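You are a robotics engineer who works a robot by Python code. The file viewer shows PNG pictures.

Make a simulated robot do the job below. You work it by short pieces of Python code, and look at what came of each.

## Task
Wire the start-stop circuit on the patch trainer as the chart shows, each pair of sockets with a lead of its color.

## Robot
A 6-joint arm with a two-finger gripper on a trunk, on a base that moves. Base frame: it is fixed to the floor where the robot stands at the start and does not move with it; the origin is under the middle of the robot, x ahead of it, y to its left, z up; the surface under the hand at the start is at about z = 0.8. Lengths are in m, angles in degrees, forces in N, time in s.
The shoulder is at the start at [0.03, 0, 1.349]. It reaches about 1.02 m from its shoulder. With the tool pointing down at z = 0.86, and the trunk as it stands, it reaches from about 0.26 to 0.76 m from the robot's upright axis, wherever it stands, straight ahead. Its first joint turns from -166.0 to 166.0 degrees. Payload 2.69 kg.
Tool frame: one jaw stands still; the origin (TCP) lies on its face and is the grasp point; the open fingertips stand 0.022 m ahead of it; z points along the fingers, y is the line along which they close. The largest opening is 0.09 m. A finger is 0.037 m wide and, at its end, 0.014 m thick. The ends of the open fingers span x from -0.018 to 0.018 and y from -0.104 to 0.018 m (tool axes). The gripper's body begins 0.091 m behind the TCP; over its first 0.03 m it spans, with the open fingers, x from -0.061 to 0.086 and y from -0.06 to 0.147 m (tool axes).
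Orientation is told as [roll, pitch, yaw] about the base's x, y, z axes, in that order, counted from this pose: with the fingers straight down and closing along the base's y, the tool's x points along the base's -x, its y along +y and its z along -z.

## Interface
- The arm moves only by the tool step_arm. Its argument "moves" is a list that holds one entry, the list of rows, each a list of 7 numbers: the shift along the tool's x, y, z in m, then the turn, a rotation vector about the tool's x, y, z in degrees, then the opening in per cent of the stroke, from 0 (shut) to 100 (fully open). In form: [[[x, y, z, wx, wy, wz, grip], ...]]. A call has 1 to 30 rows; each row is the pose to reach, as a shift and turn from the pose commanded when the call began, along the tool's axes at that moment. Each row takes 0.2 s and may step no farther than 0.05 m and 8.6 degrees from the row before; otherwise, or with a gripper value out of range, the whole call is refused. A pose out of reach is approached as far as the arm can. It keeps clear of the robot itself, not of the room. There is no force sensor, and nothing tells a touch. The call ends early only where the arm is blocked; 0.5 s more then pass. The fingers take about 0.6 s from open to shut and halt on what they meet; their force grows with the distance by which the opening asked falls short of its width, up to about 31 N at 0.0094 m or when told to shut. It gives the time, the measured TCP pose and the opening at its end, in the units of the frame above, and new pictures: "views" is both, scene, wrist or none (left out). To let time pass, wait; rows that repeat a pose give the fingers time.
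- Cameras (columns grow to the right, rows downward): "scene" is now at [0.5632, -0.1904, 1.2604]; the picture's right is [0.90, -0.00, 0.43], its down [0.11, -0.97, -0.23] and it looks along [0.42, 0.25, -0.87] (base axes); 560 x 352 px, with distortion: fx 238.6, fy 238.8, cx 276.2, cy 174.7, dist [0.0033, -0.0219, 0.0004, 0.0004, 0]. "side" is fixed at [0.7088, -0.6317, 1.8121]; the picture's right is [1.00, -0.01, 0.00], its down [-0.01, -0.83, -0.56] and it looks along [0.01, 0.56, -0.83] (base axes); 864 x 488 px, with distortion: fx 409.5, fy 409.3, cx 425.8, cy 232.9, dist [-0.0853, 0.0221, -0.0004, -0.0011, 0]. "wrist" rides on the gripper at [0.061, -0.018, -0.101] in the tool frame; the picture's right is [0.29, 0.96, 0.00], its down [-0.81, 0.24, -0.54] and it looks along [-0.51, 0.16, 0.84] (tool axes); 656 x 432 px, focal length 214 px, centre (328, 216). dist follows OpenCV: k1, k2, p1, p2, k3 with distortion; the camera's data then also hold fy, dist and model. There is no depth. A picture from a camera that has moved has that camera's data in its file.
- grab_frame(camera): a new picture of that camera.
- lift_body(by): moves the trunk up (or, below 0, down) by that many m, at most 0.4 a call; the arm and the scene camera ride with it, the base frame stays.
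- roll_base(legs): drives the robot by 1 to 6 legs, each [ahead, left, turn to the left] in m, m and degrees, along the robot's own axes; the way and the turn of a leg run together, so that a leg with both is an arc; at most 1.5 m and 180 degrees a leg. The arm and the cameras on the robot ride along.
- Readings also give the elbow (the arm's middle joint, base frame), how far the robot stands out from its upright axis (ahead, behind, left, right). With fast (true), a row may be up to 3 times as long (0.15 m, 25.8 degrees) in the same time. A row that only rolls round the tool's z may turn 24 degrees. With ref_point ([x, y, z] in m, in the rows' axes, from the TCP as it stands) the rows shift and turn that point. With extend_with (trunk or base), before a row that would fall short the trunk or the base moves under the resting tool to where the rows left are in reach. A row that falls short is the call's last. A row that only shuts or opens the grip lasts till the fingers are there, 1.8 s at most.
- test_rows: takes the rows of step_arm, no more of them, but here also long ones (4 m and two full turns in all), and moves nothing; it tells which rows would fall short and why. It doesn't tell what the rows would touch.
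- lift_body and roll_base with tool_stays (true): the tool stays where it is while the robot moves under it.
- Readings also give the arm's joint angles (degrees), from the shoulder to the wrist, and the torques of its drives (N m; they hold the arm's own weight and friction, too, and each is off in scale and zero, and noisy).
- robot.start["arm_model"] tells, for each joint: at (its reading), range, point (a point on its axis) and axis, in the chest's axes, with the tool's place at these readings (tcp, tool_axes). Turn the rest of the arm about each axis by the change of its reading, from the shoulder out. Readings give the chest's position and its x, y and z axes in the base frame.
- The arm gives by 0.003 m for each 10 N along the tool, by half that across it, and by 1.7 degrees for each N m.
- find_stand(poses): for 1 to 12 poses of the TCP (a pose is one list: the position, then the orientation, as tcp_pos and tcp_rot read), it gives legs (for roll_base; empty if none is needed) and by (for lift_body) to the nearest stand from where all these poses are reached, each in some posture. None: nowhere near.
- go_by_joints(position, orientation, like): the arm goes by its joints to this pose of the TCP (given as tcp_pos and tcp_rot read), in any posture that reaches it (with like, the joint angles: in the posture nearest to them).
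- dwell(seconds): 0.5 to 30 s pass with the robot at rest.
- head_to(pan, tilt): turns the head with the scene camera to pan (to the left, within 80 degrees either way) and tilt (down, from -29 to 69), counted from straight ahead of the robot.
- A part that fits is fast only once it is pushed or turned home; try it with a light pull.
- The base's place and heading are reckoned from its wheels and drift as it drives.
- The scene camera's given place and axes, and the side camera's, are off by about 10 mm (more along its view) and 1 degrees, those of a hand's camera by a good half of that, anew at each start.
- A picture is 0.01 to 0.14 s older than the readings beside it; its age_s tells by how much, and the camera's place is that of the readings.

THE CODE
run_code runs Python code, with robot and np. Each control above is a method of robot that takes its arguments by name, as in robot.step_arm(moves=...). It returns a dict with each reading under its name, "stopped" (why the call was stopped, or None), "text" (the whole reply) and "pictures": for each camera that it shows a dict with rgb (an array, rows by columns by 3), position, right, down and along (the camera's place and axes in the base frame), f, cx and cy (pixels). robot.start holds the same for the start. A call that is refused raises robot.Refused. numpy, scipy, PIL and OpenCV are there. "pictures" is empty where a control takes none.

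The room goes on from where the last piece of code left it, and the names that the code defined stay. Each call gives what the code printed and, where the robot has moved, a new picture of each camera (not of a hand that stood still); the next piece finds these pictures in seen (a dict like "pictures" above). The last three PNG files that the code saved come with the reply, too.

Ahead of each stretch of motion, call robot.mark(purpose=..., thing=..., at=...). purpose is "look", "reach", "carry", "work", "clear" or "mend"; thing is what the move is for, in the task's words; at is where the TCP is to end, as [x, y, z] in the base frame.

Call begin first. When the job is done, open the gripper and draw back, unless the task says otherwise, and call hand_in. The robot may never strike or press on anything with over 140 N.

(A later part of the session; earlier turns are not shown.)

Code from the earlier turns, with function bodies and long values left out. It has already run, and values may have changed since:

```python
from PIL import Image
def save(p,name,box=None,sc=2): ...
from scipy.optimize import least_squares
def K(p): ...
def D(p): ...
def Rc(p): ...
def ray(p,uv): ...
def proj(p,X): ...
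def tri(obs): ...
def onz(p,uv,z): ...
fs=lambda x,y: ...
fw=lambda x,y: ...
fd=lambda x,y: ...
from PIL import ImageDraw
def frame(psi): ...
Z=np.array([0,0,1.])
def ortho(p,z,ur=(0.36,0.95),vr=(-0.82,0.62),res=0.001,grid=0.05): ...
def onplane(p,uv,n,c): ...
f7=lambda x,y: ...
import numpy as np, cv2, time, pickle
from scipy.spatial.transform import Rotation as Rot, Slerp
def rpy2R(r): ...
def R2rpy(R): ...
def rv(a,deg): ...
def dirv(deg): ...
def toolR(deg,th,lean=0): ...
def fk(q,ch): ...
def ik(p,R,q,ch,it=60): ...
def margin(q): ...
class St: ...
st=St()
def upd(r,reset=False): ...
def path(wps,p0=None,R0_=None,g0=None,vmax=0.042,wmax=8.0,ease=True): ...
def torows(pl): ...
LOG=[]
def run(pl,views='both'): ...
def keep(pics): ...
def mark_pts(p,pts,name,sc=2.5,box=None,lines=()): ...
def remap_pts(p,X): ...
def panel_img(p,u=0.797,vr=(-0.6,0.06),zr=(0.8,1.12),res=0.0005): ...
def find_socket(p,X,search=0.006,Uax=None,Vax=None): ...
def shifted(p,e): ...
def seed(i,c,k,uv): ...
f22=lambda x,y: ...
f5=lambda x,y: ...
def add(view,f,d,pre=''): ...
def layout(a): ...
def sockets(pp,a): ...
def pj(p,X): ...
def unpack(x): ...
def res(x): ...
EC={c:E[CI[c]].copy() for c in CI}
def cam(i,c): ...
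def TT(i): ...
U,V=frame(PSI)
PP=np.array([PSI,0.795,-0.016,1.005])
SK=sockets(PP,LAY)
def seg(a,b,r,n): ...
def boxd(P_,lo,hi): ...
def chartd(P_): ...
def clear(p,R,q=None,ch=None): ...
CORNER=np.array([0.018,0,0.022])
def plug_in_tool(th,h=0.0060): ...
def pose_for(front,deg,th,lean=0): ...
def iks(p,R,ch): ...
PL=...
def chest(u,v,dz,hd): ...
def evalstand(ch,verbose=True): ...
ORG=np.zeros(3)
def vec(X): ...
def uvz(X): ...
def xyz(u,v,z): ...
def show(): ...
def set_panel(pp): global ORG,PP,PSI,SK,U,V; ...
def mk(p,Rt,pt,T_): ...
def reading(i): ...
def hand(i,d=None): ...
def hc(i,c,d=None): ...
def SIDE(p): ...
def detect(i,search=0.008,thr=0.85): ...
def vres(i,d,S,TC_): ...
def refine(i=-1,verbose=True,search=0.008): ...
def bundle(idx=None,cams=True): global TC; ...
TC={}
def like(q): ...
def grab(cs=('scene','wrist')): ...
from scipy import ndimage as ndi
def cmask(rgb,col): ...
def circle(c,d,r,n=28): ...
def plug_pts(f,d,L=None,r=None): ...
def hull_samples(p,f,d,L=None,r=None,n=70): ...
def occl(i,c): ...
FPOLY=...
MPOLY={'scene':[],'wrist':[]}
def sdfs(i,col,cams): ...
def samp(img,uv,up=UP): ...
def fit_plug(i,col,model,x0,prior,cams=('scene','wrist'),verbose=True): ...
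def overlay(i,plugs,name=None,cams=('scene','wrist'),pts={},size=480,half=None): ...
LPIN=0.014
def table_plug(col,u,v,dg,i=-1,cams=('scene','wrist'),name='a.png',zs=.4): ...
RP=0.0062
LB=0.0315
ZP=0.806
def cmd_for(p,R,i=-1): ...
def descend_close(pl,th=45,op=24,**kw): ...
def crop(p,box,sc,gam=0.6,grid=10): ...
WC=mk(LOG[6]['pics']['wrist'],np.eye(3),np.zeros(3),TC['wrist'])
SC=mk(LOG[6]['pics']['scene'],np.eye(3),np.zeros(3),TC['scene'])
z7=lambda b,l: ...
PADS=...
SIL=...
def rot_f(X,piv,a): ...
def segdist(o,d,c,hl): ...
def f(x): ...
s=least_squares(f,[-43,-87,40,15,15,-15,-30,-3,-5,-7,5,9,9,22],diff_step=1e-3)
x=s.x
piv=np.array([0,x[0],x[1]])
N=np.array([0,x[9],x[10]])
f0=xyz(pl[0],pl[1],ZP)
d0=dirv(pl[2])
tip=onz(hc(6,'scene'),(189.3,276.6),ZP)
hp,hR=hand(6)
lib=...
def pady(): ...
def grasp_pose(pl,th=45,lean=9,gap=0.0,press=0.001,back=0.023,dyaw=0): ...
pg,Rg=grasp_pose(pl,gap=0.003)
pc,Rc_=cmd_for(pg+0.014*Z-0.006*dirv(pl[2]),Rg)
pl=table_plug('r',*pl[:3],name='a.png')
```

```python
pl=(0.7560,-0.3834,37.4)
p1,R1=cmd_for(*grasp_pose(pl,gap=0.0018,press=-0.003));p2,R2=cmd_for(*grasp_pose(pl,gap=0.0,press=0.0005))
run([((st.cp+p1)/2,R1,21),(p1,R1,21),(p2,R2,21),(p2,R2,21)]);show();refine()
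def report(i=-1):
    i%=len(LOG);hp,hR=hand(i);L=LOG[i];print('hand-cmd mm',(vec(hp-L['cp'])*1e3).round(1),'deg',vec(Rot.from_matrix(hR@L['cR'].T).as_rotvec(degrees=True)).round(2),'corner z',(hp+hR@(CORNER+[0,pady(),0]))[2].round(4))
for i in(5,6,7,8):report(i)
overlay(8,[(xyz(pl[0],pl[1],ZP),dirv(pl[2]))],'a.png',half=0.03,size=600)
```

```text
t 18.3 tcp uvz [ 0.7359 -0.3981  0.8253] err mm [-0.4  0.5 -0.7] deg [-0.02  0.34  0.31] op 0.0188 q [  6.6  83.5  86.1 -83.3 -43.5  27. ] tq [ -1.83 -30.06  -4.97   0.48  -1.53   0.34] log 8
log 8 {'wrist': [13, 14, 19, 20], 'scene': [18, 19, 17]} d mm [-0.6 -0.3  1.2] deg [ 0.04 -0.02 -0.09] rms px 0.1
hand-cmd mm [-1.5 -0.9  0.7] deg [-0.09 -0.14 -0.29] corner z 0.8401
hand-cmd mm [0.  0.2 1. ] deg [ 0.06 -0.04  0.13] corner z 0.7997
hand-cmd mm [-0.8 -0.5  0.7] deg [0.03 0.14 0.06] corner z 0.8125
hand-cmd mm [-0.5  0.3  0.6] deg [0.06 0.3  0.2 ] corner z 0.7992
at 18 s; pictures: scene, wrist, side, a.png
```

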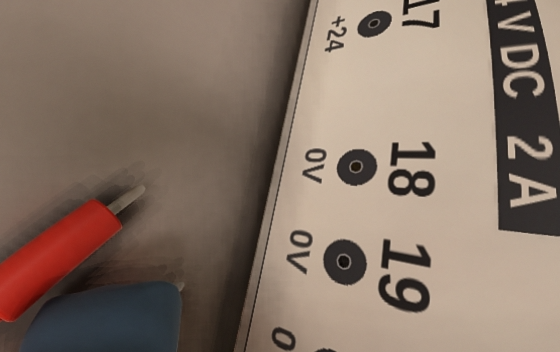

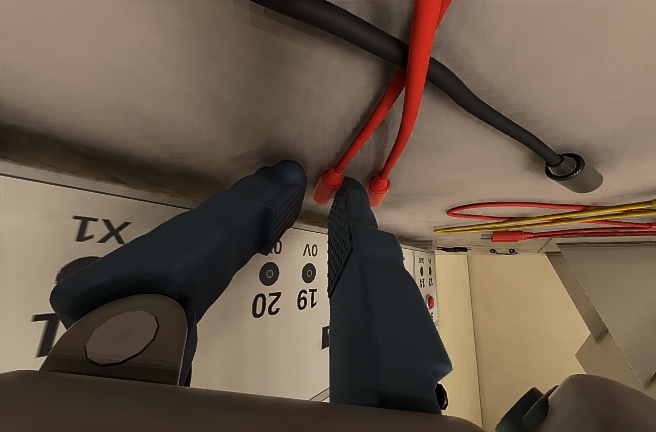

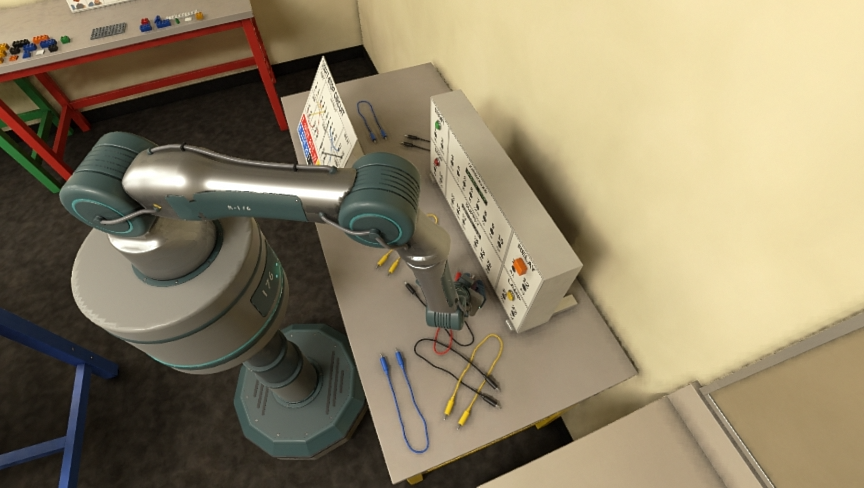

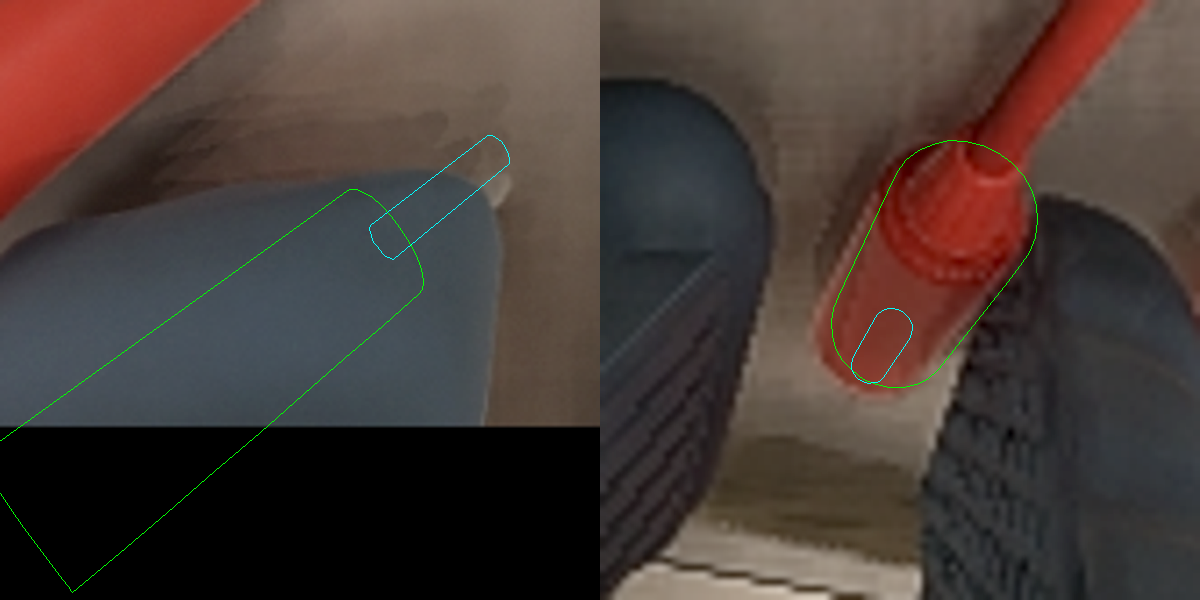

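```python
p3=st.cp-0.0006*Z
run([(p3,st.cR,21),(p3,st.cR,4)]);show();refine();report()
def zoom(i=-1,name='a.png'):
    a=crop(LOG[i]['pics']['scene'],(90,222,240,352),5,0.7);b=crop(LOG[i]['pics']['wrist'],(280,140,380,248),6,0.55)
    im=Image.new('RGB',(a.width+b.width,650));im.paste(a,(0,0));im.paste(b,(a.width,0));im.save(name)
zoom()
```

```text
t 19.2 tcp uvz [ 0.7359 -0.3981  0.8253] err mm [-0.4  0.5 -0.1] deg [0.2  0.23 0.15] op 0.008 q [  6.7  83.6  86.  -83.5 -43.7  27.3] tq [  0.33 -29.26  -3.98   0.26  -1.26   0.38] log 9
log 9 {'wrist': [13, 14, 19], 'scene': [18, 19, 17]} d mm [-0.7 -0.3  0.8] deg [-0.03 -0.01 -0.  ] rms px 0.07
hand-cmd mm [-0.5  0.2  1.2] deg [0.19 0.24 0.13] corner z 0.7992
at 19 s; pictures: scene, wrist, side, a.png
```

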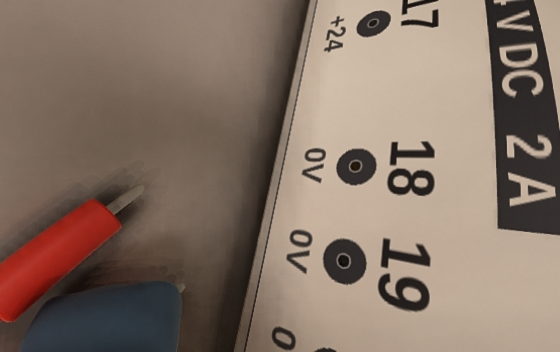

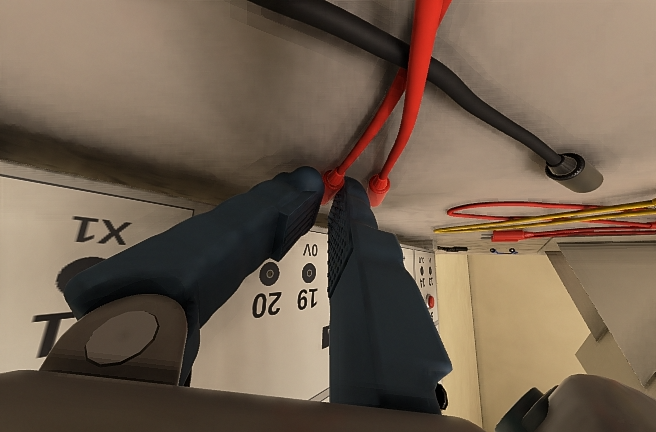

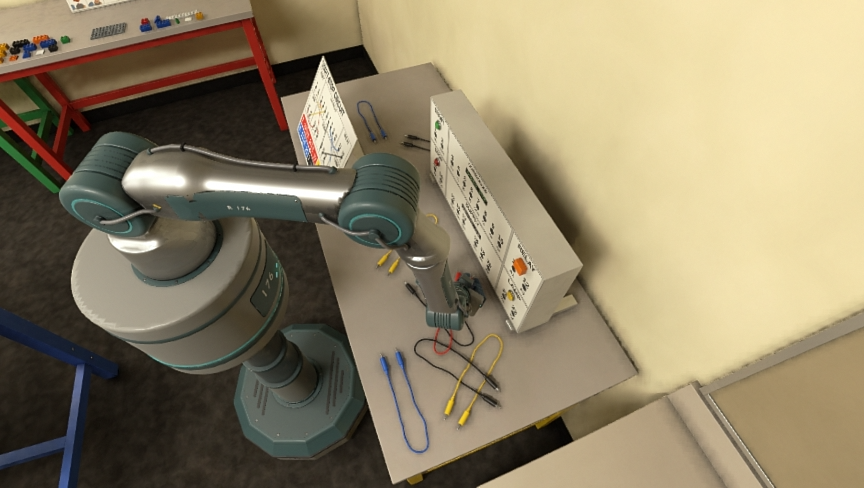

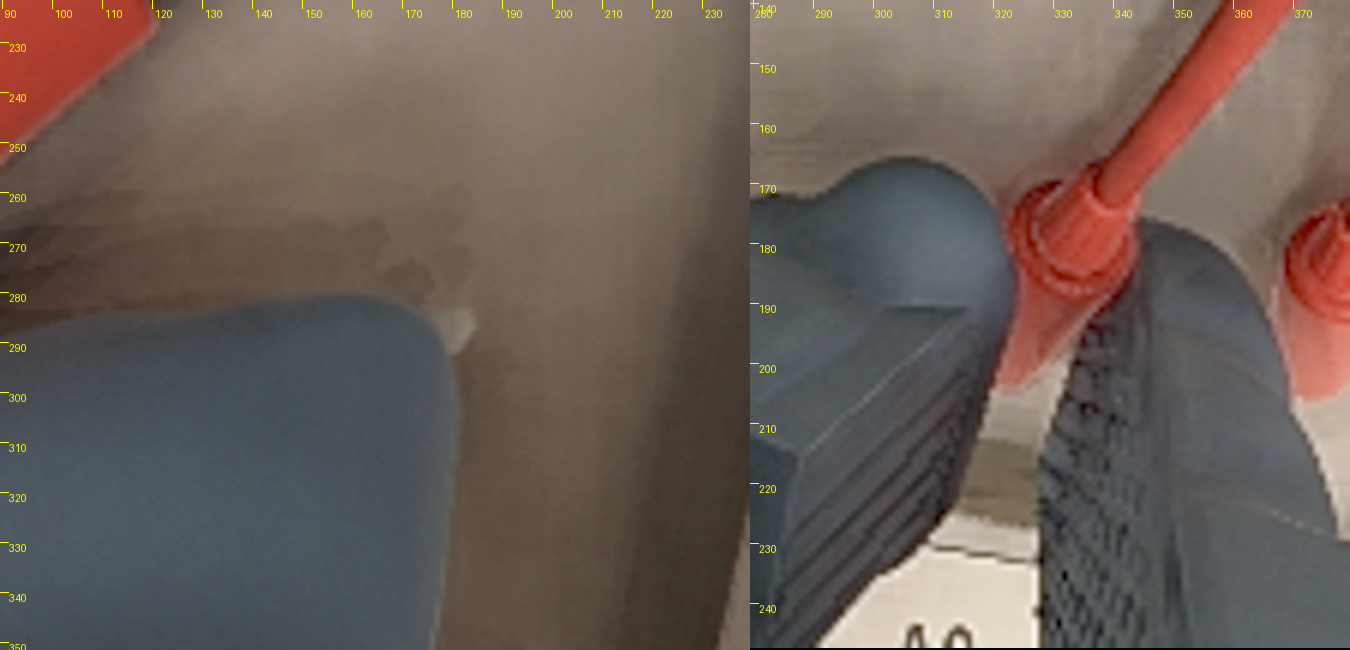

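```python
hp,hR=hand(9)
tip=onz(hc(9,'scene'),(183.5,285.5),ZP);tipT=hR.T@(tip-hp);dT=hR.T@dirv(37.4);print('tip tool',tipT,dT)
def headcam(pan,tilt):
    a,b=np.radians([pan,tilt]);al=np.array([np.sin(a)*np.cos(b),-np.sin(b),np.cos(a)*np.cos(b)]);ri=np.array([-np.cos(a),0,np.sin(a)]);dn=np.cross(al,ri)
    p=dict(SC);p.update(position=np.array([-.0007,.0909,-.1624])+.105*al-.025*dn,right=ri,down=dn,along=al);return shifted(p,EC['scene'])
print(headcam(-14,22)['position'],SC['position'])
sil=[(60,294),(100,286),(140,282),(160,280.5),(170,282),(177,287),(181,298),(180,320),(177,350)]
for yy in(.008,.014):
    Q=np.array([onplane(SC,uv,np.array([0,1.,0]),yy) for uv in sil]);print(yy,(Q[:,[0,2]]*1e3).round(0).tolist())
    for pan,tilt in[(-14,22),(-20,22),(-24,24),(-28,26),(-32,28),(-24,19),(-10,16),(0,16),(10,16)]:
        c=headcam(pan,tilt);poly=pj(c,np.r_[Q,[[-.02,yy,-.03],[.02,yy,-.03]]]).astype(np.float32)
        vis=[s_ for s_ in np.arange(0,.04,.001) if cv2.pointPolygonTest(poly,tuple(map(float,pj(c,tipT-dT*s_))),False)<0]
        print('  ',pan,tilt,'visible mm',len(vis),'tip px',pj(c,tipT).round(0),'hover plug px',pj(c,tipT+[0,0,.05]-dT*.03).round(0))
```

```text
tip tool [-0.014  -0.0089  0.0415] [-0.707  -0.0013  0.7072]
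[-0.0333  0.0715 -0.0393] [-0.0314  0.0709 -0.0392]
0.008 [[20.0, 30.0], [9.0, 31.0], [-4.0, 29.0], [-10.0, 28.0], [-13.0, 27.0], [-16.0, 24.0], [-17.0, 20.0], [-18.0, 12.0], [-18.0, 4.0]]
   -14 22 visible mm 36 tip px [179. 288.] hover plug px [140. 251.]
   -20 22 visible mm 33 tip px [122. 298.] hover plug px [ 83. 262.]
   -24 24 visible mm 30 tip px [ 81. 287.] hover plug px [ 42. 253.]
   -28 26 visible mm 24 tip px [ 38. 277.] hover plug px [ -1. 245.]
   -32 28 visible mm 21 tip px [ -7. 268.] hover plug px [-39. 238.]
   -24 19 visible mm 30 tip px [ 80. 337.] hover plug px [ 42. 298.]
   -10 16 visible mm 37 tip px [213. 344.] hover plug px [173. 298.]
   0 16 visible mm 39 tip px [300. 341.] hover plug px [254. 290.]
   10 16 visible mm 40 tip px [389. 352.] hover plug px [331. 293.]
0.014 [[15.0, 23.0], [5.0, 24.0], [-6.0, 23.0], [-12.0, 22.0], [-15.0, 21.0], [-17.0, 18.0], [-19.0, 14.0], [-19.0, 7.0], [-19.0, -0.0]]
   -14 22 visible mm 36 tip px [179. 288.] hover plug px [140. 251.]
   -20 22 visible mm 31 tip px [122. 298.] hover plug px [ 83. 262.]
   -24 24 visible mm 25 tip px [ 81. 287.] hover plug px [ 42. 253.]
   -28 26 visible mm 19 tip px [ 38. 277.] hover plug px [ -1. 245.]
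   -32 28 visible mm 0 tip px [ -7. 268.] hover plug px [-39. 238.]
   -24 19 visible mm 26 tip px [ 80. 337.] hover plug px [ 42. 298.]
   -10 16 visible mm 36 tip px [213. 344.] hover plug px [173. 298.]
   0 16 visible mm 38 tip px [300. 341.] hover plug px [254. 290.]
   10 16 visible mm 40 tip px [389. 352.] hover plug px [331. 293.]
at 19 s; pictures: none, as the robot has not moved
```

```python
lib=r'''
def held_model(x,th=45):
    "x: tip offset (along, left, up; mm), pitch up, yaw left (deg) -> tip, dir in tool frame"
    t=np.radians(th);d=np.array([-np.cos(t),0,np.sin(t)]);up=np.array([-np.sin(t),0,-np.cos(t)]);l=np.array([0,1.,0])
    g=CORNER+0.0068*up+np.array([0,-0.0052,0])
    dd=d+np.tan(np.radians(x[3]))*up+np.tan(np.radians(x[4]))*l;dd/=np.linalg.norm(dd)
    return g+(x[1]*l+x[2]*up)*1e-3+dd*(0.037+x[0]*1e-3),dd
def held(col,tipuv=None,i=-1,th=45,x0=None,name='a.png',pts={},sig=(6,.8,1.5,5,5),cams=('scene','wrist')):
    i%=len(LOG);hp,hR=hand(i)
    def model(x):
        t,d=held_model(x,th);return hp+hR@(t-d*LPIN),hR@d
    def prior(x):
        r=list(np.array(x)/sig)
        if tipuv is not None: r+=list((pj(hc(i,'scene'),hp+hR@held_model(x,th)[0])-tipuv)*6)
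        return r
    x0=np.zeros(5) if x0 is None else x0
    x0=least_squares(prior,x0).x if tipuv is not None else x0
    x=fit_plug(i,col,model,x0,prior,cams);t,d=held_model(x,th)
    print('held x',x.round(1),'tip',t,'world tip',uvz(hp+hR@t),'dir',vec(hR@d))
    if name: overlay(i,[model(x)],name,pts=pts,half=0.03,size=600)
    st.tip,st.d,st.hx=t,d,x;return x
'''
open('lib7.py','a').write(lib);exec(lib)
MPOLY['wrist']=[[(290,172),(298,166),(306,164),(316,168),(322,178),(324,190),(318,212),(312,226),(280,255),(240,255),(240,190)]]
x=held('r',(184,284.5))
tipT,dT=st.tip,st.d
for yy in(.010,):
    Q=np.array([onplane(SC,uv,np.array([0,1.,0]),yy) for uv in sil])
    poly=np.r_[Q[:,[0,2]],[[-.02,-.05],[.03,-.05]]].astype(np.float32)*1000
    for pan,tilt in[(-14,22),(-20,22),(-24,24),(-28,26),(-24,19),(-10,16),(0,16),(10,16)]:
        c=headcam(pan,tilt);o=c['position'];n=0
        for s_ in np.arange(0,.04,.0005):
            X=tipT-dT*s_;Y=o+(X-o)*(yy-o[1])/(X[1]-o[1]);n+=cv2.pointPolygonTest(poly,(float(Y[0]*1e3),float(Y[2]*1e3)),False)<0
        print('  ',pan,tilt,'visible mm',n/2,'tip px',pj(c,tipT).round(0))
```

```text
fit n {'scene': 0, 'wrist': 10} median px 0.09 inl 1.0
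held x [-1.2  0.5  2.4  1.9 -3.4] tip [-0.0146 -0.0068  0.0399] world tip [ 0.7687 -0.3781  0.8079] dir [0.8308 0.556  0.024 ]
   -14 22 visible mm 3.5 tip px [180. 287.]
   -20 22 visible mm 7.0 tip px [122. 297.]
   -24 24 visible mm 10.0 tip px [ 80. 285.]
   -28 26 visible mm 13.5 tip px [ 36. 276.]
   -24 19 visible mm 8.5 tip px [ 79. 337.]
   -10 16 visible mm 3.5 tip px [214. 344.]
   0 16 visible mm 1.5 tip px [302. 341.]
   10 16 visible mm 0.0 tip px [393. 353.]
at 19 s; pictures: a.png
```

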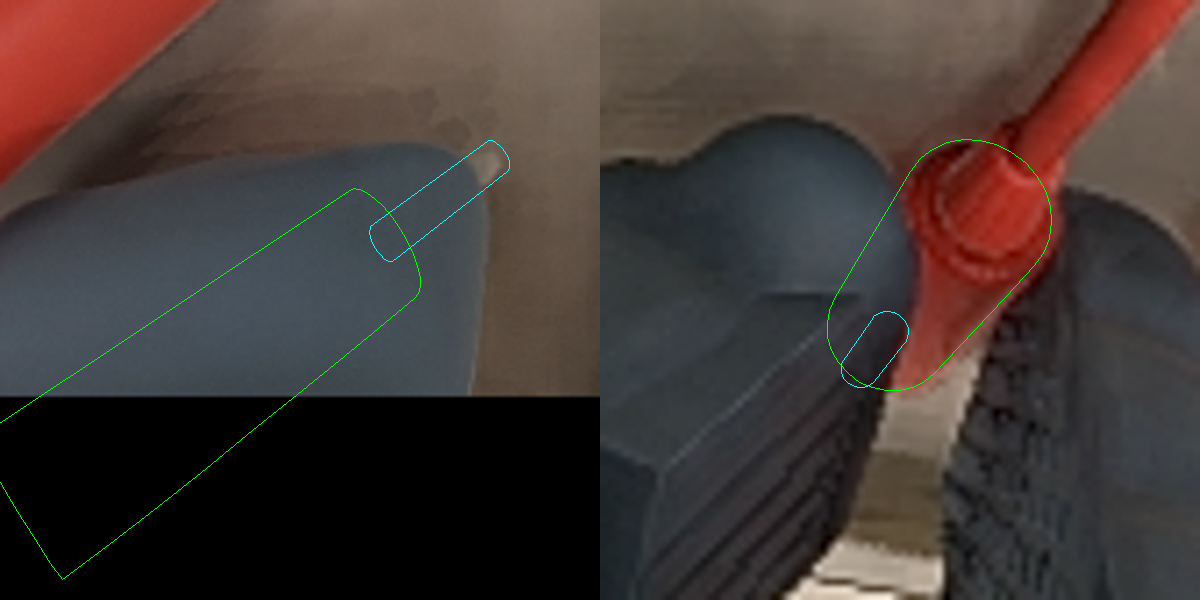

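```python
lib=r'''
def ins_pose(k,dist,lean=9,th=45,tip=None,d=None):
    "hand pose that puts the held pin's tip `dist` before socket k, plug square to the panel"
    tip=st.tip if tip is None else tip;d=st.d if d is None else d
    R=toolR(0,th,lean);w=R@d;ax=np.cross(w,U)
    if np.linalg.norm(ax)>1e-9: R=rv(ax,np.degrees(np.arcsin(np.linalg.norm(ax))))@R
    return SK[k]-dist*U-R@tip,R
def check(pl_,skip=('table',),step=1):
    q=st.q.copy();worst=(9,);mm=999;jump=0;qs=[]
    for p,R,g in pl_[::step]:
        q2,e=ik(p,R,q,st.ch)
        if e>2e-3: print('IK fail at',uvz(p))
        jump=max(jump,np.abs(q2-q).max());q=q2;mm=min(mm,margin(q).min());worst=min(worst,clear(p,R,q,st.ch));qs.append(q)
    print('rows',len(pl_),'clear',worst,'joint margin',round(mm,1),'max step',round(jump,1),'min|q5|',np.abs(np.array(qs)[:,4]).min().round(0),'end q',q.round(0))
    return worst[0]>0.004 and mm>1.5
'''
open('lib7.py','a').write(lib);exec(lib)
pi_,Ri=ins_pose(17,0.015,d=held_model(np.zeros(5))[1])
robot.mark(purpose='carry',thing='red lead to socket 17',at=pi_.tolist())
r=robot.head_to(pan=-26,tilt=25);upd(r)
wp=[(st.cp+0.025*Z-0.002*U,st.cR,st.g),((st.cp+pi_)/2+0.035*Z-0.015*U,toolR(14,45,9),st.g),(pi_,Ri,st.g)]
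pl_=path(wp,vmax=0.03,wmax=7)
if check(pl_): run(pl_);show()
q=shifted(st.pics['scene'],EC['scene']);old=shifted(LOG[9]['pics']['scene'],EC['scene'])
print(st.r['head pan, tilt'])
```

```text
rows 9 clear (0.032, 'trainer', 'mfin') joint margin 35.6 max step 14.0 min|q5| 43.0 end q [-24.  74. 110.  -5. -49.  12.]
t 22.8 tcp uvz [ 0.7421 -0.232   0.8826] err mm [0.6 0.  1.1] deg [-0.04  0.31  0.21] op 0.008 q [-24.4  73.3 110.2  -4.4 -49.1  12.2] tq [ -0.87 -30.41  -2.11   0.01  -2.16   0.32] log 10
[-26.0, 25.1]
at 23 s; pictures: scene, wrist, side
```

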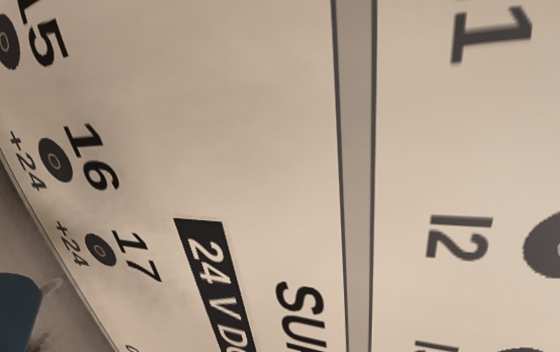

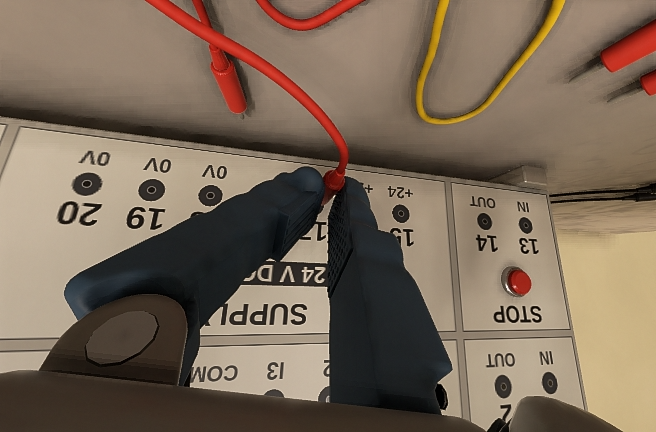

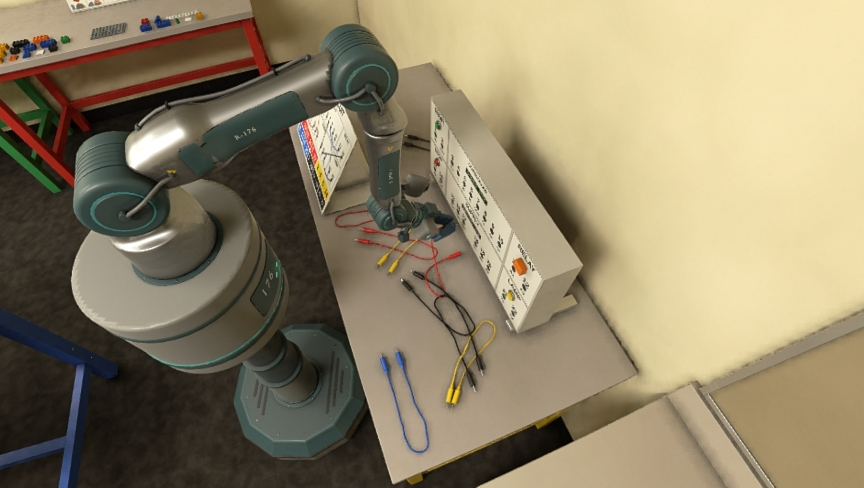

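```python
def top(i=-1,ur=(0.40,0.82),vr=(-0.80,0.02),res=0.0006,c='side',z=0.803):
    p=hc(i%len(LOG),c);us=np.arange(ur[1],ur[0],-res);vs=np.arange(vr[1],vr[0],-res);VV,UU=np.meshgrid(vs,us)
    im=Image.fromarray(remap_pts(p,ORG+UU[...,None]*U+VV[...,None]*V+z*Z));dr=ImageDraw.Draw(im,'RGBA');g=.05
    for u in np.arange(np.ceil(ur[0]/g)*g,ur[1],g):
        y=(ur[1]-u)/res;dr.line([(0,y),(im.width,y)],fill=(0,255,255,50));dr.text((2,y),'%.2f'%u,fill=(0,255,255,255))
    for v in np.arange(np.ceil(vr[0]/g)*g,vr[1],g):
        x=(vr[1]-v)/res;dr.line([(x,0),(x,im.height)],fill=(0,255,255,50));dr.text((x,2),'%.2f'%v,fill=(0,255,255,255))
    return im
top().save('b.png')
bundle()
# carry the scene camera's fit over to the new head angle
def Tmat(t): M=np.eye(4);M[:3,:3]=cv2.Rodrigues(np.array(t[3:]))[0];M[:3,3]=t[:3];return M
def Tvec(M): return np.r_[M[:3,3],Rot.from_matrix(M[:3,:3]).as_rotvec()]
def Tcam(p): M=np.eye(4);M[:3,:3]=Rc(p);M[:3,3]=p['position'];return M
TS_A=TC['scene'].copy()
for L_ in LOG[4:10]: L_['obsA']=L_['obs']['scene'];L_['obs']['scene']={}
TC['scene']=Tvec(Tcam(headcam(-26,25))@np.linalg.inv(Tcam(headcam(-14,22)))@Tmat(TS_A));TC0={c:v.copy() for c,v in TC.items()}
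print(TC)
o=detect(10)
for c in o: print(c,{k:((uvz(onplane(hc(10,c),u,U,PP[1]))-uvz(SK[k]))[1:]*1000).round(1).tolist() for k,u in o[c].items()})
def zoom(i=-1,name='a.png'):
    a=crop(LOG[i]['pics']['scene'],(0,222,150,352),5,0.7);b=crop(LOG[i]['pics']['wrist'],(290,150,370,231),8,0.55)
    im=Image.new('RGB',(a.width+b.width,650));im.paste(a,(0,0));im.paste(b,(a.width,0));im.save(name)
zoom()
```

```text
Traceback (most recent call last):
  File "code31", line 9, in <module>
    top().save('b.png')
    ~~~^^
  File "code31", line 2, in top
    p=hc(i%len(LOG),c);us=np.arange(ur[1],ur[0],-res);vs=np.arange(vr[1],vr[0],-res);VV,UU=np.meshgrid(vs,us)
KeyError: 'side'
at 23 s; pictures: none, as the robot has not moved
```

```python
lib=r'''
def top(p=None,ur=(0.40,0.82),vr=(-0.80,0.02),res=0.0006,z=0.803):
    p=SIDE(seen['side']) if p is None else p;us=np.arange(ur[1],ur[0],-res);vs=np.arange(vr[1],vr[0],-res);VV,UU=np.meshgrid(vs,us)
    im=Image.fromarray(remap_pts(p,ORG+UU[...,None]*U+VV[...,None]*V+z*Z));dr=ImageDraw.Draw(im,'RGBA');g=.05
    for u in np.arange(np.ceil(ur[0]/g)*g,ur[1],g):
        y=(ur[1]-u)/res;dr.line([(0,y),(im.width,y)],fill=(0,255,255,50));dr.text((2,y),'%.2f'%u,fill=(0,255,255,255))
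    for v in np.arange(np.ceil(vr[0]/g)*g,vr[1],g):
        x=(vr[1]-v)/res;dr.line([(x,0),(x,im.height)],fill=(0,255,255,50));dr.text((x,2),'%.2f'%v,fill=(0,255,255,255))
    return im
def Tmat(t): M=np.eye(4);M[:3,:3]=cv2.Rodrigues(np.array(t[3:]))[0];M[:3,3]=t[:3];return M
def Tvec(M): return np.r_[M[:3,3],Rot.from_matrix(M[:3,:3]).as_rotvec()]
def Tcam(p): M=np.eye(4);M[:3,:3]=Rc(p);M[:3,3]=p['position'];return M
def zoom(i=-1,name='a.png'):
    a=crop(LOG[i]['pics']['scene'],(0,222,150,352),5,0.7);b=crop(LOG[i]['pics']['wrist'],(290,150,370,231),8,0.55)
    im=Image.new('RGB',(a.width+b.width,650));im.paste(a,(0,0));im.paste(b,(a.width,0));im.save(name)
'''
open('lib8.py','w').write(lib);exec(lib)
top().save('b.png')
bundle()
TS_A=TC['scene'].copy()
for L_ in LOG[4:10]: L_['obsA']=L_['obs']['scene'];L_['obs']['scene']={}
TC['scene']=Tvec(Tcam(headcam(-26,25))@np.linalg.inv(Tcam(headcam(-14,22)))@Tmat(TS_A));TC0={c:v.copy() for c,v in TC.items()}
print(TC)
o=detect(10)
for c in o: print(c,{k:((uvz(onplane(hc(10,c),u,U,PP[1]))-uvz(SK[k]))[1:]*1000).round(1).tolist() for k,u in o[c].items()})
zoom()
```

```text
bundle n 6 rms 0.35 panel 20.04 [ 0.7932 -0.0146  1.0046] [0.0012 0.0019 0.0012] 
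 wrist [ 0.0633 -0.019  -0.1047 -0.4861 -0.3652  1.2525] [0.0011 0.0015 0.0012] 
 scene [-0.032   0.0718 -0.0391  0.398   0.5964 -3.0136] [0.0011 0.0014 0.0012] 
 hand dev mm [0.43 0.2  0.47] [0.04 0.01 0.04]
{'wrist': array([ 0.0633, -0.019 , -0.1047, -0.4861, -0.3652,  1.2525]), 'scene': array([-0.0565,  0.0651, -0.0494,  0.6958,  0.6531, -2.8933])}
wrist {1: [-1.4, -0.4], 2: [-1.3, -0.4], 13: [-1.5, 0.3], 14: [-1.4, 0.2], 15: [-0.9, 0.3], 19: [0.9, 0.4], 20: [1.4, 0.3]}
scene {16: [0.3, 3.6], 17: [1.7, 3.4]}
at 23 s; pictures: b.png, a.png
```

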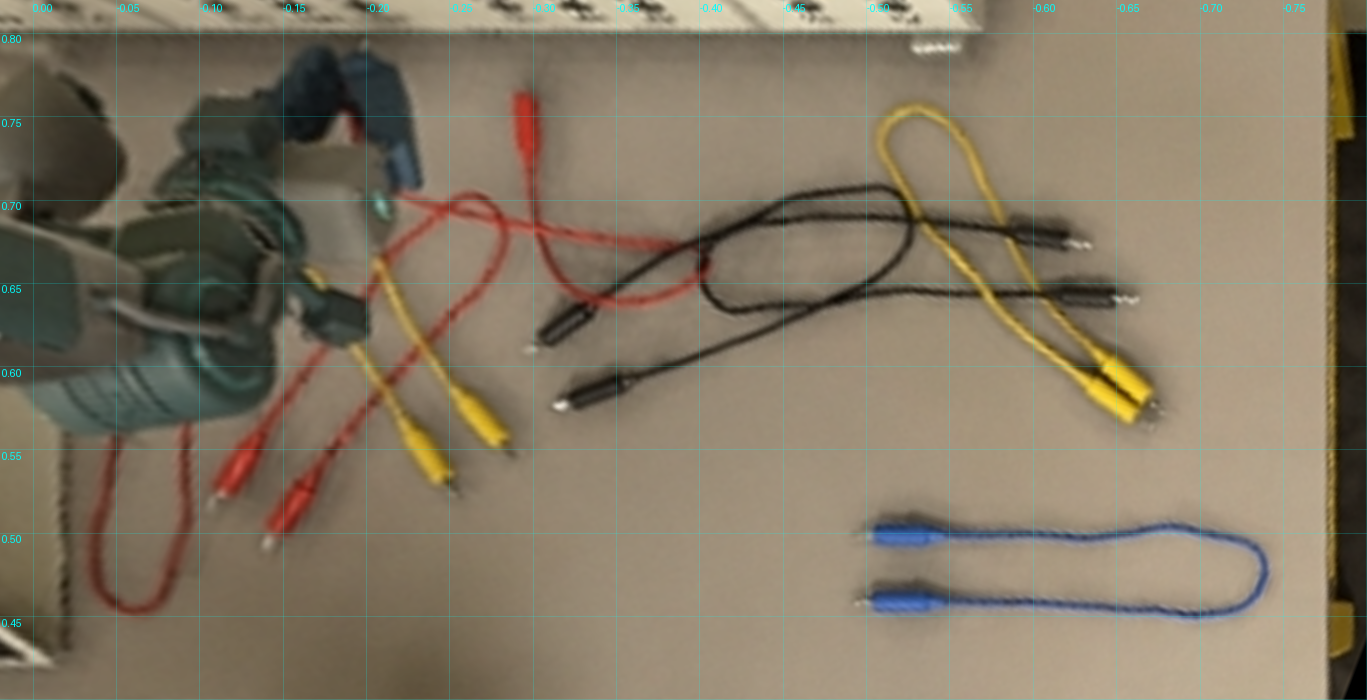

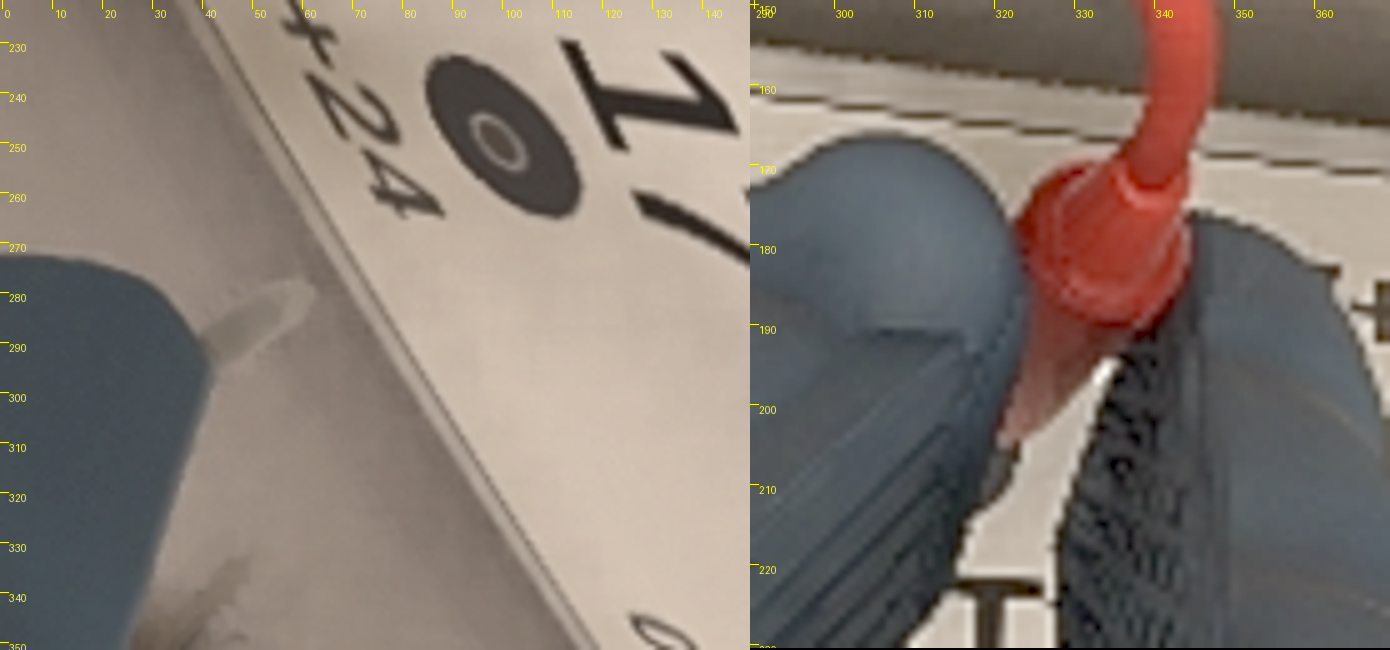

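```python
bundle();refine(10);report(10)
FPOLY['scene']=[[(0,272),(18,273),(30,279),(38,288),(42,296),(34,322),(24,352),(0,352)]]
FPOLY['wrist']=[[(346,177),(358,182),(368,196),(378,228),(398,236),(404,268),(452,368),(440,432),(329,432),(329,214),(336,194),(345,186)]]
MPOLY['wrist']=[[(290,172),(298,167),(306,166),(316,169),(321,177),(323,188),(319,205),(312,224),(280,255),(240,255),(240,190)]]
def occl(i,c):
    m=np.zeros(LOG[i]['pics'][c]['rgb'].shape[:2],np.uint8)
    for poly in FPOLY[c]+(MPOLY[c] if LOG[i]['op']<0.0125 else []): cv2.fillPoly(m,[np.array(poly,np.int32)],1)
    return cv2.dilate(m,np.ones((3,3),np.uint8))
x=held('r',(61.3,278.8),pts={17:SK[17]})
print('tip - socket mm',vec(hand(10)[0]+hand(10)[1]@st.tip-SK[17])*1e3)
```

```text
bundle n 6 rms 0.36 panel 19.99 [ 0.7938 -0.0156  1.0048] [0.0011 0.0019 0.0011] 
 wrist [ 0.0632 -0.0203 -0.1055 -0.4854 -0.3657  1.2534] [0.001  0.0013 0.0011] 
 scene [-0.0564  0.064  -0.0505  0.6962  0.653  -2.8951] [0.001  0.0012 0.0012] 
 hand dev mm [0.34 0.14 0.44] [0.05 0.01 0.05]
log 10 {'wrist': [1, 2, 13, 14, 15, 19, 20], 'scene': [16, 17]} d mm [-0.6  0.  -0. ] deg [-0.05  0.03 -0.1 ] rms px 0.06
hand-cmd mm [ 0.3 -0.   0.6] deg [-0.11  0.37  0.09] corner z 0.8545
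  fit n {'scene': 41, 'wrist': 21} median px 14.94 inl 0.23
held x [-2.7  1.2  1.6  5.3 -7.9] tip [-0.0141 -0.0087  0.0377] world tip [ 0.7775 -0.2374  0.864 ] dir [ 0.987  -0.1483  0.0624]
tip - socket mm [-17.4818  -1.4411   1.1426]
at 23 s; pictures: a.png
```

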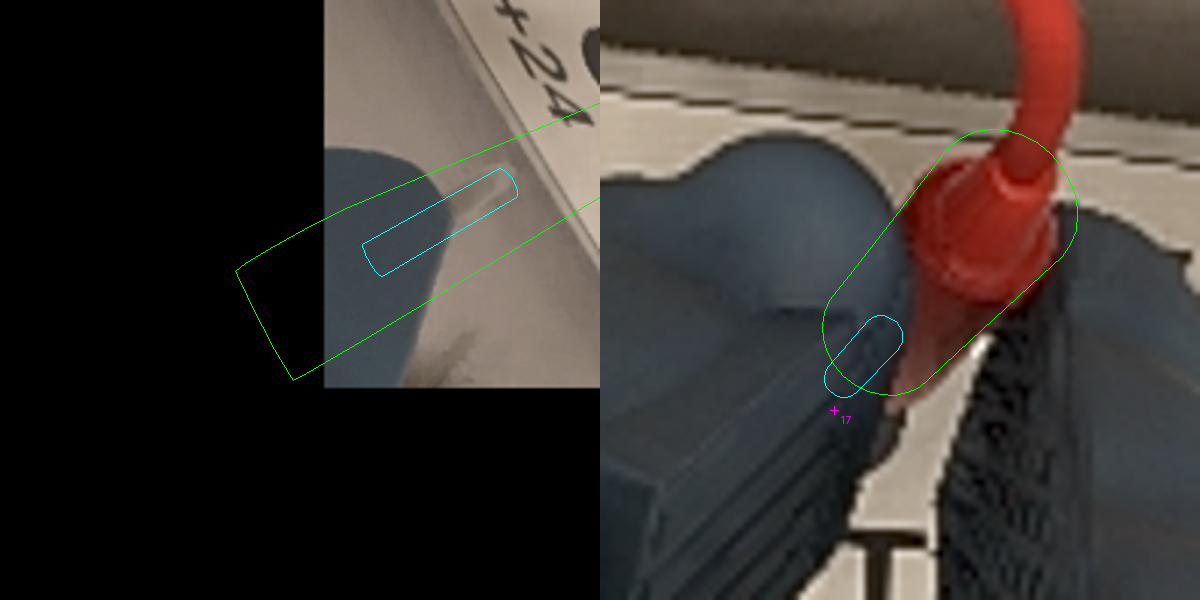

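```python
lib=r'''
def pj(p,X):
    Xc=(np.asarray(X)-p['position'])@Rc(p);zc=np.maximum(Xc[...,2],1e-3);x=Xc[...,0]/zc;y=Xc[...,1]/zc;r2=np.minimum(x*x+y*y,2.6);d=D(p);k=K(p);f=1+d[0]*r2+d[1]*r2*r2
    return np.stack([k[0,0]*(x*f+2*d[2]*x*y+d[3]*(r2+2*x*x))+k[0,2],k[1,1]*(y*f+d[2]*(r2+2*y*y)+2*d[3]*x*y)+k[1,2]],-1)
def occl(i,c):
    m=np.zeros(LOG[i]['pics'][c]['rgb'].shape[:2],np.uint8)
    for poly in FPOLY[c]+(MPOLY[c] if LOG[i]['op']<0.0125 else []): cv2.fillPoly(m,[np.array(poly,np.int32)],1)
    return cv2.dilate(m,np.ones((3,3),np.uint8))
def feat(rgb,col):
    a=np.asarray(rgb).astype(np.float32);R_,G_,B_=a[...,0],a[...,1],a[...,2]
    return {'r':R_*.8-G_,'y':(R_+G_)*.42-B_,'b':B_*.8-R_,'k':-(R_+G_)/2}[col]
def edge_fit(i,col,model,x,prior,cams,verbose=True):
    x=np.array(x,float);F={c:feat(LOG[i]['pics'][c]['rgb'],col) for c in cams};O={c:occl(i,c).astype(float) for c in cams};PC={c:hc(i,c) for c in cams}
    for rng in(2.5,1.8,1.2):
        m=model(x);sel={}
        for c in cams:
            p=PC[c]
            if ((m[0]-p['position'])@p['along'])<.02: continue
            a,b,t=hull_samples(p,*m,n=90);P2=pj(p,plug_pts(*m));uv=P2[a]*(1-t[:,None])+P2[b]*t[:,None];h,w=F[c].shape
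            e=P2[b]-P2[a];n=np.c_[e[:,1],-e[:,0]];n/=np.linalg.norm(n,axis=1)[:,None];n*=np.sign(((uv-P2.mean(0))*n).sum(1))[:,None]
            ok=(uv[:,0]>3)&(uv[:,0]<w-4)&(uv[:,1]>3)&(uv[:,1]<h-4)&(samp(O[c],uv,1)<.5)
            hh=cv2.convexHull(pj(p,np.r_[circle(m[0]-m[1]*LB,m[1],.005),circle(m[0]-m[1]*(LB+.009),m[1],.0035),circle(m[0]-m[1]*(LB+.016),m[1],.003)]).astype(np.float32))
            ok&=np.array([cv2.pointPolygonTest(hh,(float(u),float(v)),True)<-.7 for u,v in uv])
            ss=np.arange(-rng-.5,rng+.51,.1);Q=uv[:,None]+ss[None,:,None]*n[:,None]
            pr=ndi.map_coordinates(F[c],[Q[...,1],Q[...,0]],order=3,mode='nearest');g=pr[:,:-10]-pr[:,10:];j=g.argmax(1);gs=g.max(1)
            ok&=(gs>7)&(j>0)&(j<g.shape[1]-1)
            sel[c]=(a[ok],b[ok],t[ok],n[ok],(uv+n*ss[j+5][:,None])[ok])
        def f(x):
            pts=plug_pts(*model(x));r=[np.asarray(prior(x),float)*.6]
            for c,(a,b,t,n,q) in sel.items():
                P2=pj(PC[c],pts);r.append(((P2[a]*(1-t[:,None])+P2[b]*t[:,None]-q)*n).sum(1)*1.3)
            return np.concatenate(r)
        s=least_squares(f,x,loss='soft_l1',f_scale=.7,jac=lambda x:np.array([(f(x+e*.05)-f(x-e*.05))/.1 for e in np.eye(len(x))]).T,max_nfev=25);x=s.x
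    rr=s.fun[len(prior(x)):]/1.3
    if verbose: print('  edges',{c:len(v[0]) for c,v in sel.items()},'median px',np.median(np.abs(rr)).round(2) if len(rr) else None,'sd',(.6*np.sqrt(np.diag(np.linalg.pinv(s.jac.T@s.jac)))).round(1))
    return x
def held(col,tipuv=None,i=-1,th=45,x0=None,name='a.png',pts={},sig=(6,.8,1.5,5,5),cams=('wrist',),mask=True):
    i%=len(LOG);hp,hR=hand(i)
    def model(x):
        t,d=held_model(x,th);return hp+hR@(t-d*LPIN),hR@d
    def prior(x):
        r=list(np.array(x)/sig)
        if tipuv is not None: r+=list((pj(hc(i,'scene'),hp+hR@held_model(x,th)[0])-tipuv)*6)
        return r
    x=np.zeros(5) if x0 is None else x0
    if tipuv is not None and x0 is None: x=least_squares(prior,x).x
    if mask: x=fit_plug(i,col,model,x,prior,cams,verbose=False)
    x=edge_fit(i,col,model,x,prior,cams);t,d=held_model(x,th)
    print('held x',x.round(1),'tip',t,'world tip',uvz(hp+hR@t),'dir',vec(hR@d))
    for k,X in pts.items(): print('tip -',k,(vec(hp+hR@t-X)*1e3).round(1))
    if name: overlay(i,[model(x)],name,pts=pts,half=0.024,size=560)
    st.tip,st.d,st.hx=t,d,x;return x
def table_plug(col,u,v,dg,i=-1,cams=('scene','wrist'),name='a.png',zs=.4,mask=True):
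    i%=len(LOG)
    model=lambda x:(xyz(u+x[0]*1e-3,v+x[1]*1e-3,ZP+x[3]*1e-3),dirv(dg+x[2]));prior=lambda x:[x[0]/8,x[1]/8,x[2]/12,x[3]/zs]
    x=fit_plug(i,col,model,np.zeros(4),prior,cams,verbose=False) if mask else np.zeros(4)
    x=edge_fit(i,col,model,x,prior,cams)
    out=tuple(float(a) for a in(u+x[0]*1e-3,v+x[1]*1e-3,dg+x[2],ZP+x[3]*1e-3));print('plug u,v,dir,z',np.round(out,4),'moved',x.round(1))
    if name: overlay(i,[model(x)],name)
    return out
'''
open('lib9.py','w').write(lib);exec(lib)
# plug size from the earlier close view
TSB=TC['scene'].copy();TC['scene']=TS_A+np.r_[TC['wrist'][:3]-[0.0633,-0.019,-0.1047],0,0,0];FB=FPOLY['scene'];FPOLY['scene']=[[(18,352),(30,312),(50,298),(135,282),(170,281),(180,292),(181,352)]]
for (u,v,dg) in ((.7564,-.3835,37.5),(.7326,-.3561,53.2)):
    model=lambda x:(xyz(u+x[0]*1e-3,v+x[1]*1e-3,ZP+x[3]*1e-3),dirv(dg+x[2]),.0315+x[4]*1e-3,.0062+x[5]*1e-3)
    x=fit_plug(5,'r',model,np.zeros(6),lambda x:x/10,verbose=False);print(edge_fit(5,'r',model,x,lambda x:x/10,('scene','wrist')))
TC['scene']=TSB;FPOLY['scene']=FB
x=held('r',(61.3,278.8),pts={17:SK[17]})
```

```text
edges {'scene': 78, 'wrist': 72} median px 0.2 sd [0.1 0.1 0.2 0.1 0.3 0. ]
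[-0.3499 -0.02   -0.1026  0.5261 -0.0095 -0.3166]
  edges {'scene': 78, 'wrist': 63} median px 0.1 sd [0.1 0.1 0.2 0.1 0.2 0. ]
[-0.1903 -0.0411 -0.2129 -0.1019 -0.2503 -0.2425]
  edges {'wrist': 24} median px 0.05 sd [0.1 0.1 0.2 0.4 0.3]
held x [-2.   0.5  3.6  1.9 -3.9] tip [-0.0148 -0.007   0.0385] world tip [ 0.7786 -0.2358  0.8642] dir [ 0.9974 -0.0702  0.0157]
tip - 17 [-16.4   0.2   1.4]
at 23 s; pictures: a.png
```

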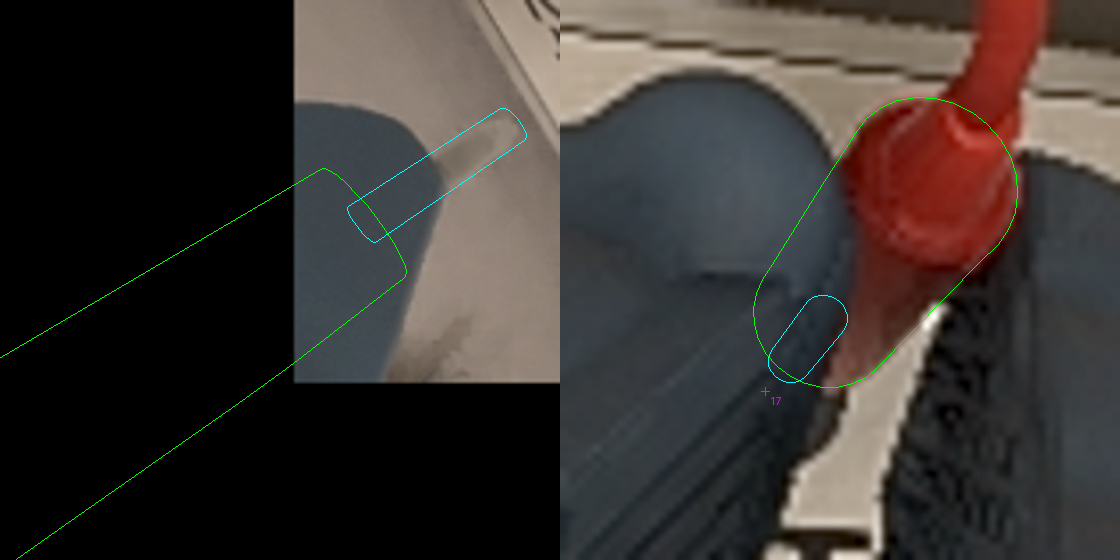

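```python
RP=0.006
x=held('r',(61.3,278.8),pts={17:SK[17]},name=None)
p1,R1=cmd_for(*ins_pose(17,0.002))
robot.mark(purpose='work',thing='red plug into socket 17',at=ins_pose(17,-0.014)[0].tolist())
pa,Ra=cmd_for(*ins_pose(17,0.008))
run([(pa,Ra,st.g),(p1,R1,st.g),(p1,R1,st.g)]);show();refine();report()
hp,hR=hand(len(LOG)-1);print('tip - socket',vec(hp+hR@st.tip-SK[17])*1e3)
zoom()
```

```text
edges {'wrist': 30} median px 0.13 sd [0.1 0.2 0.3 0.5 0.3]
held x [-2.1  0.7  3.3  2.8 -3.8] tip [-0.015  -0.0068  0.0382] world tip [ 0.7784 -0.2356  0.8646] dir [ 0.997  -0.0709  0.0318]
tip - 17 [-16.6   0.4   1.7]
t 24.7 tcp uvz [ 0.7566 -0.2366  0.8837] err mm [ 0.9 -2.1  2.7] deg [-0.19  0.    0.13] op 0.008 q [-22.   73.  107.3 -11.3 -44.4  12.8] tq [ -0.74 -29.79  -2.22   0.1   -2.33   0.35] log 11
log 11 {'wrist': [1, 2, 13, 14, 15, 18, 19, 20], 'scene': [17]} d mm [ 0.2  0.2 -1. ] deg [-0.09 -0.03 -0.11] rms px 0.19
hand-cmd mm [ 0.7 -2.1  0.8] deg [-0.27 -0.02  0.09] corner z 0.8542
tip - socket [-1.413  -2.1346  0.5334]
at 25 s; pictures: scene, wrist, side, a.png
```

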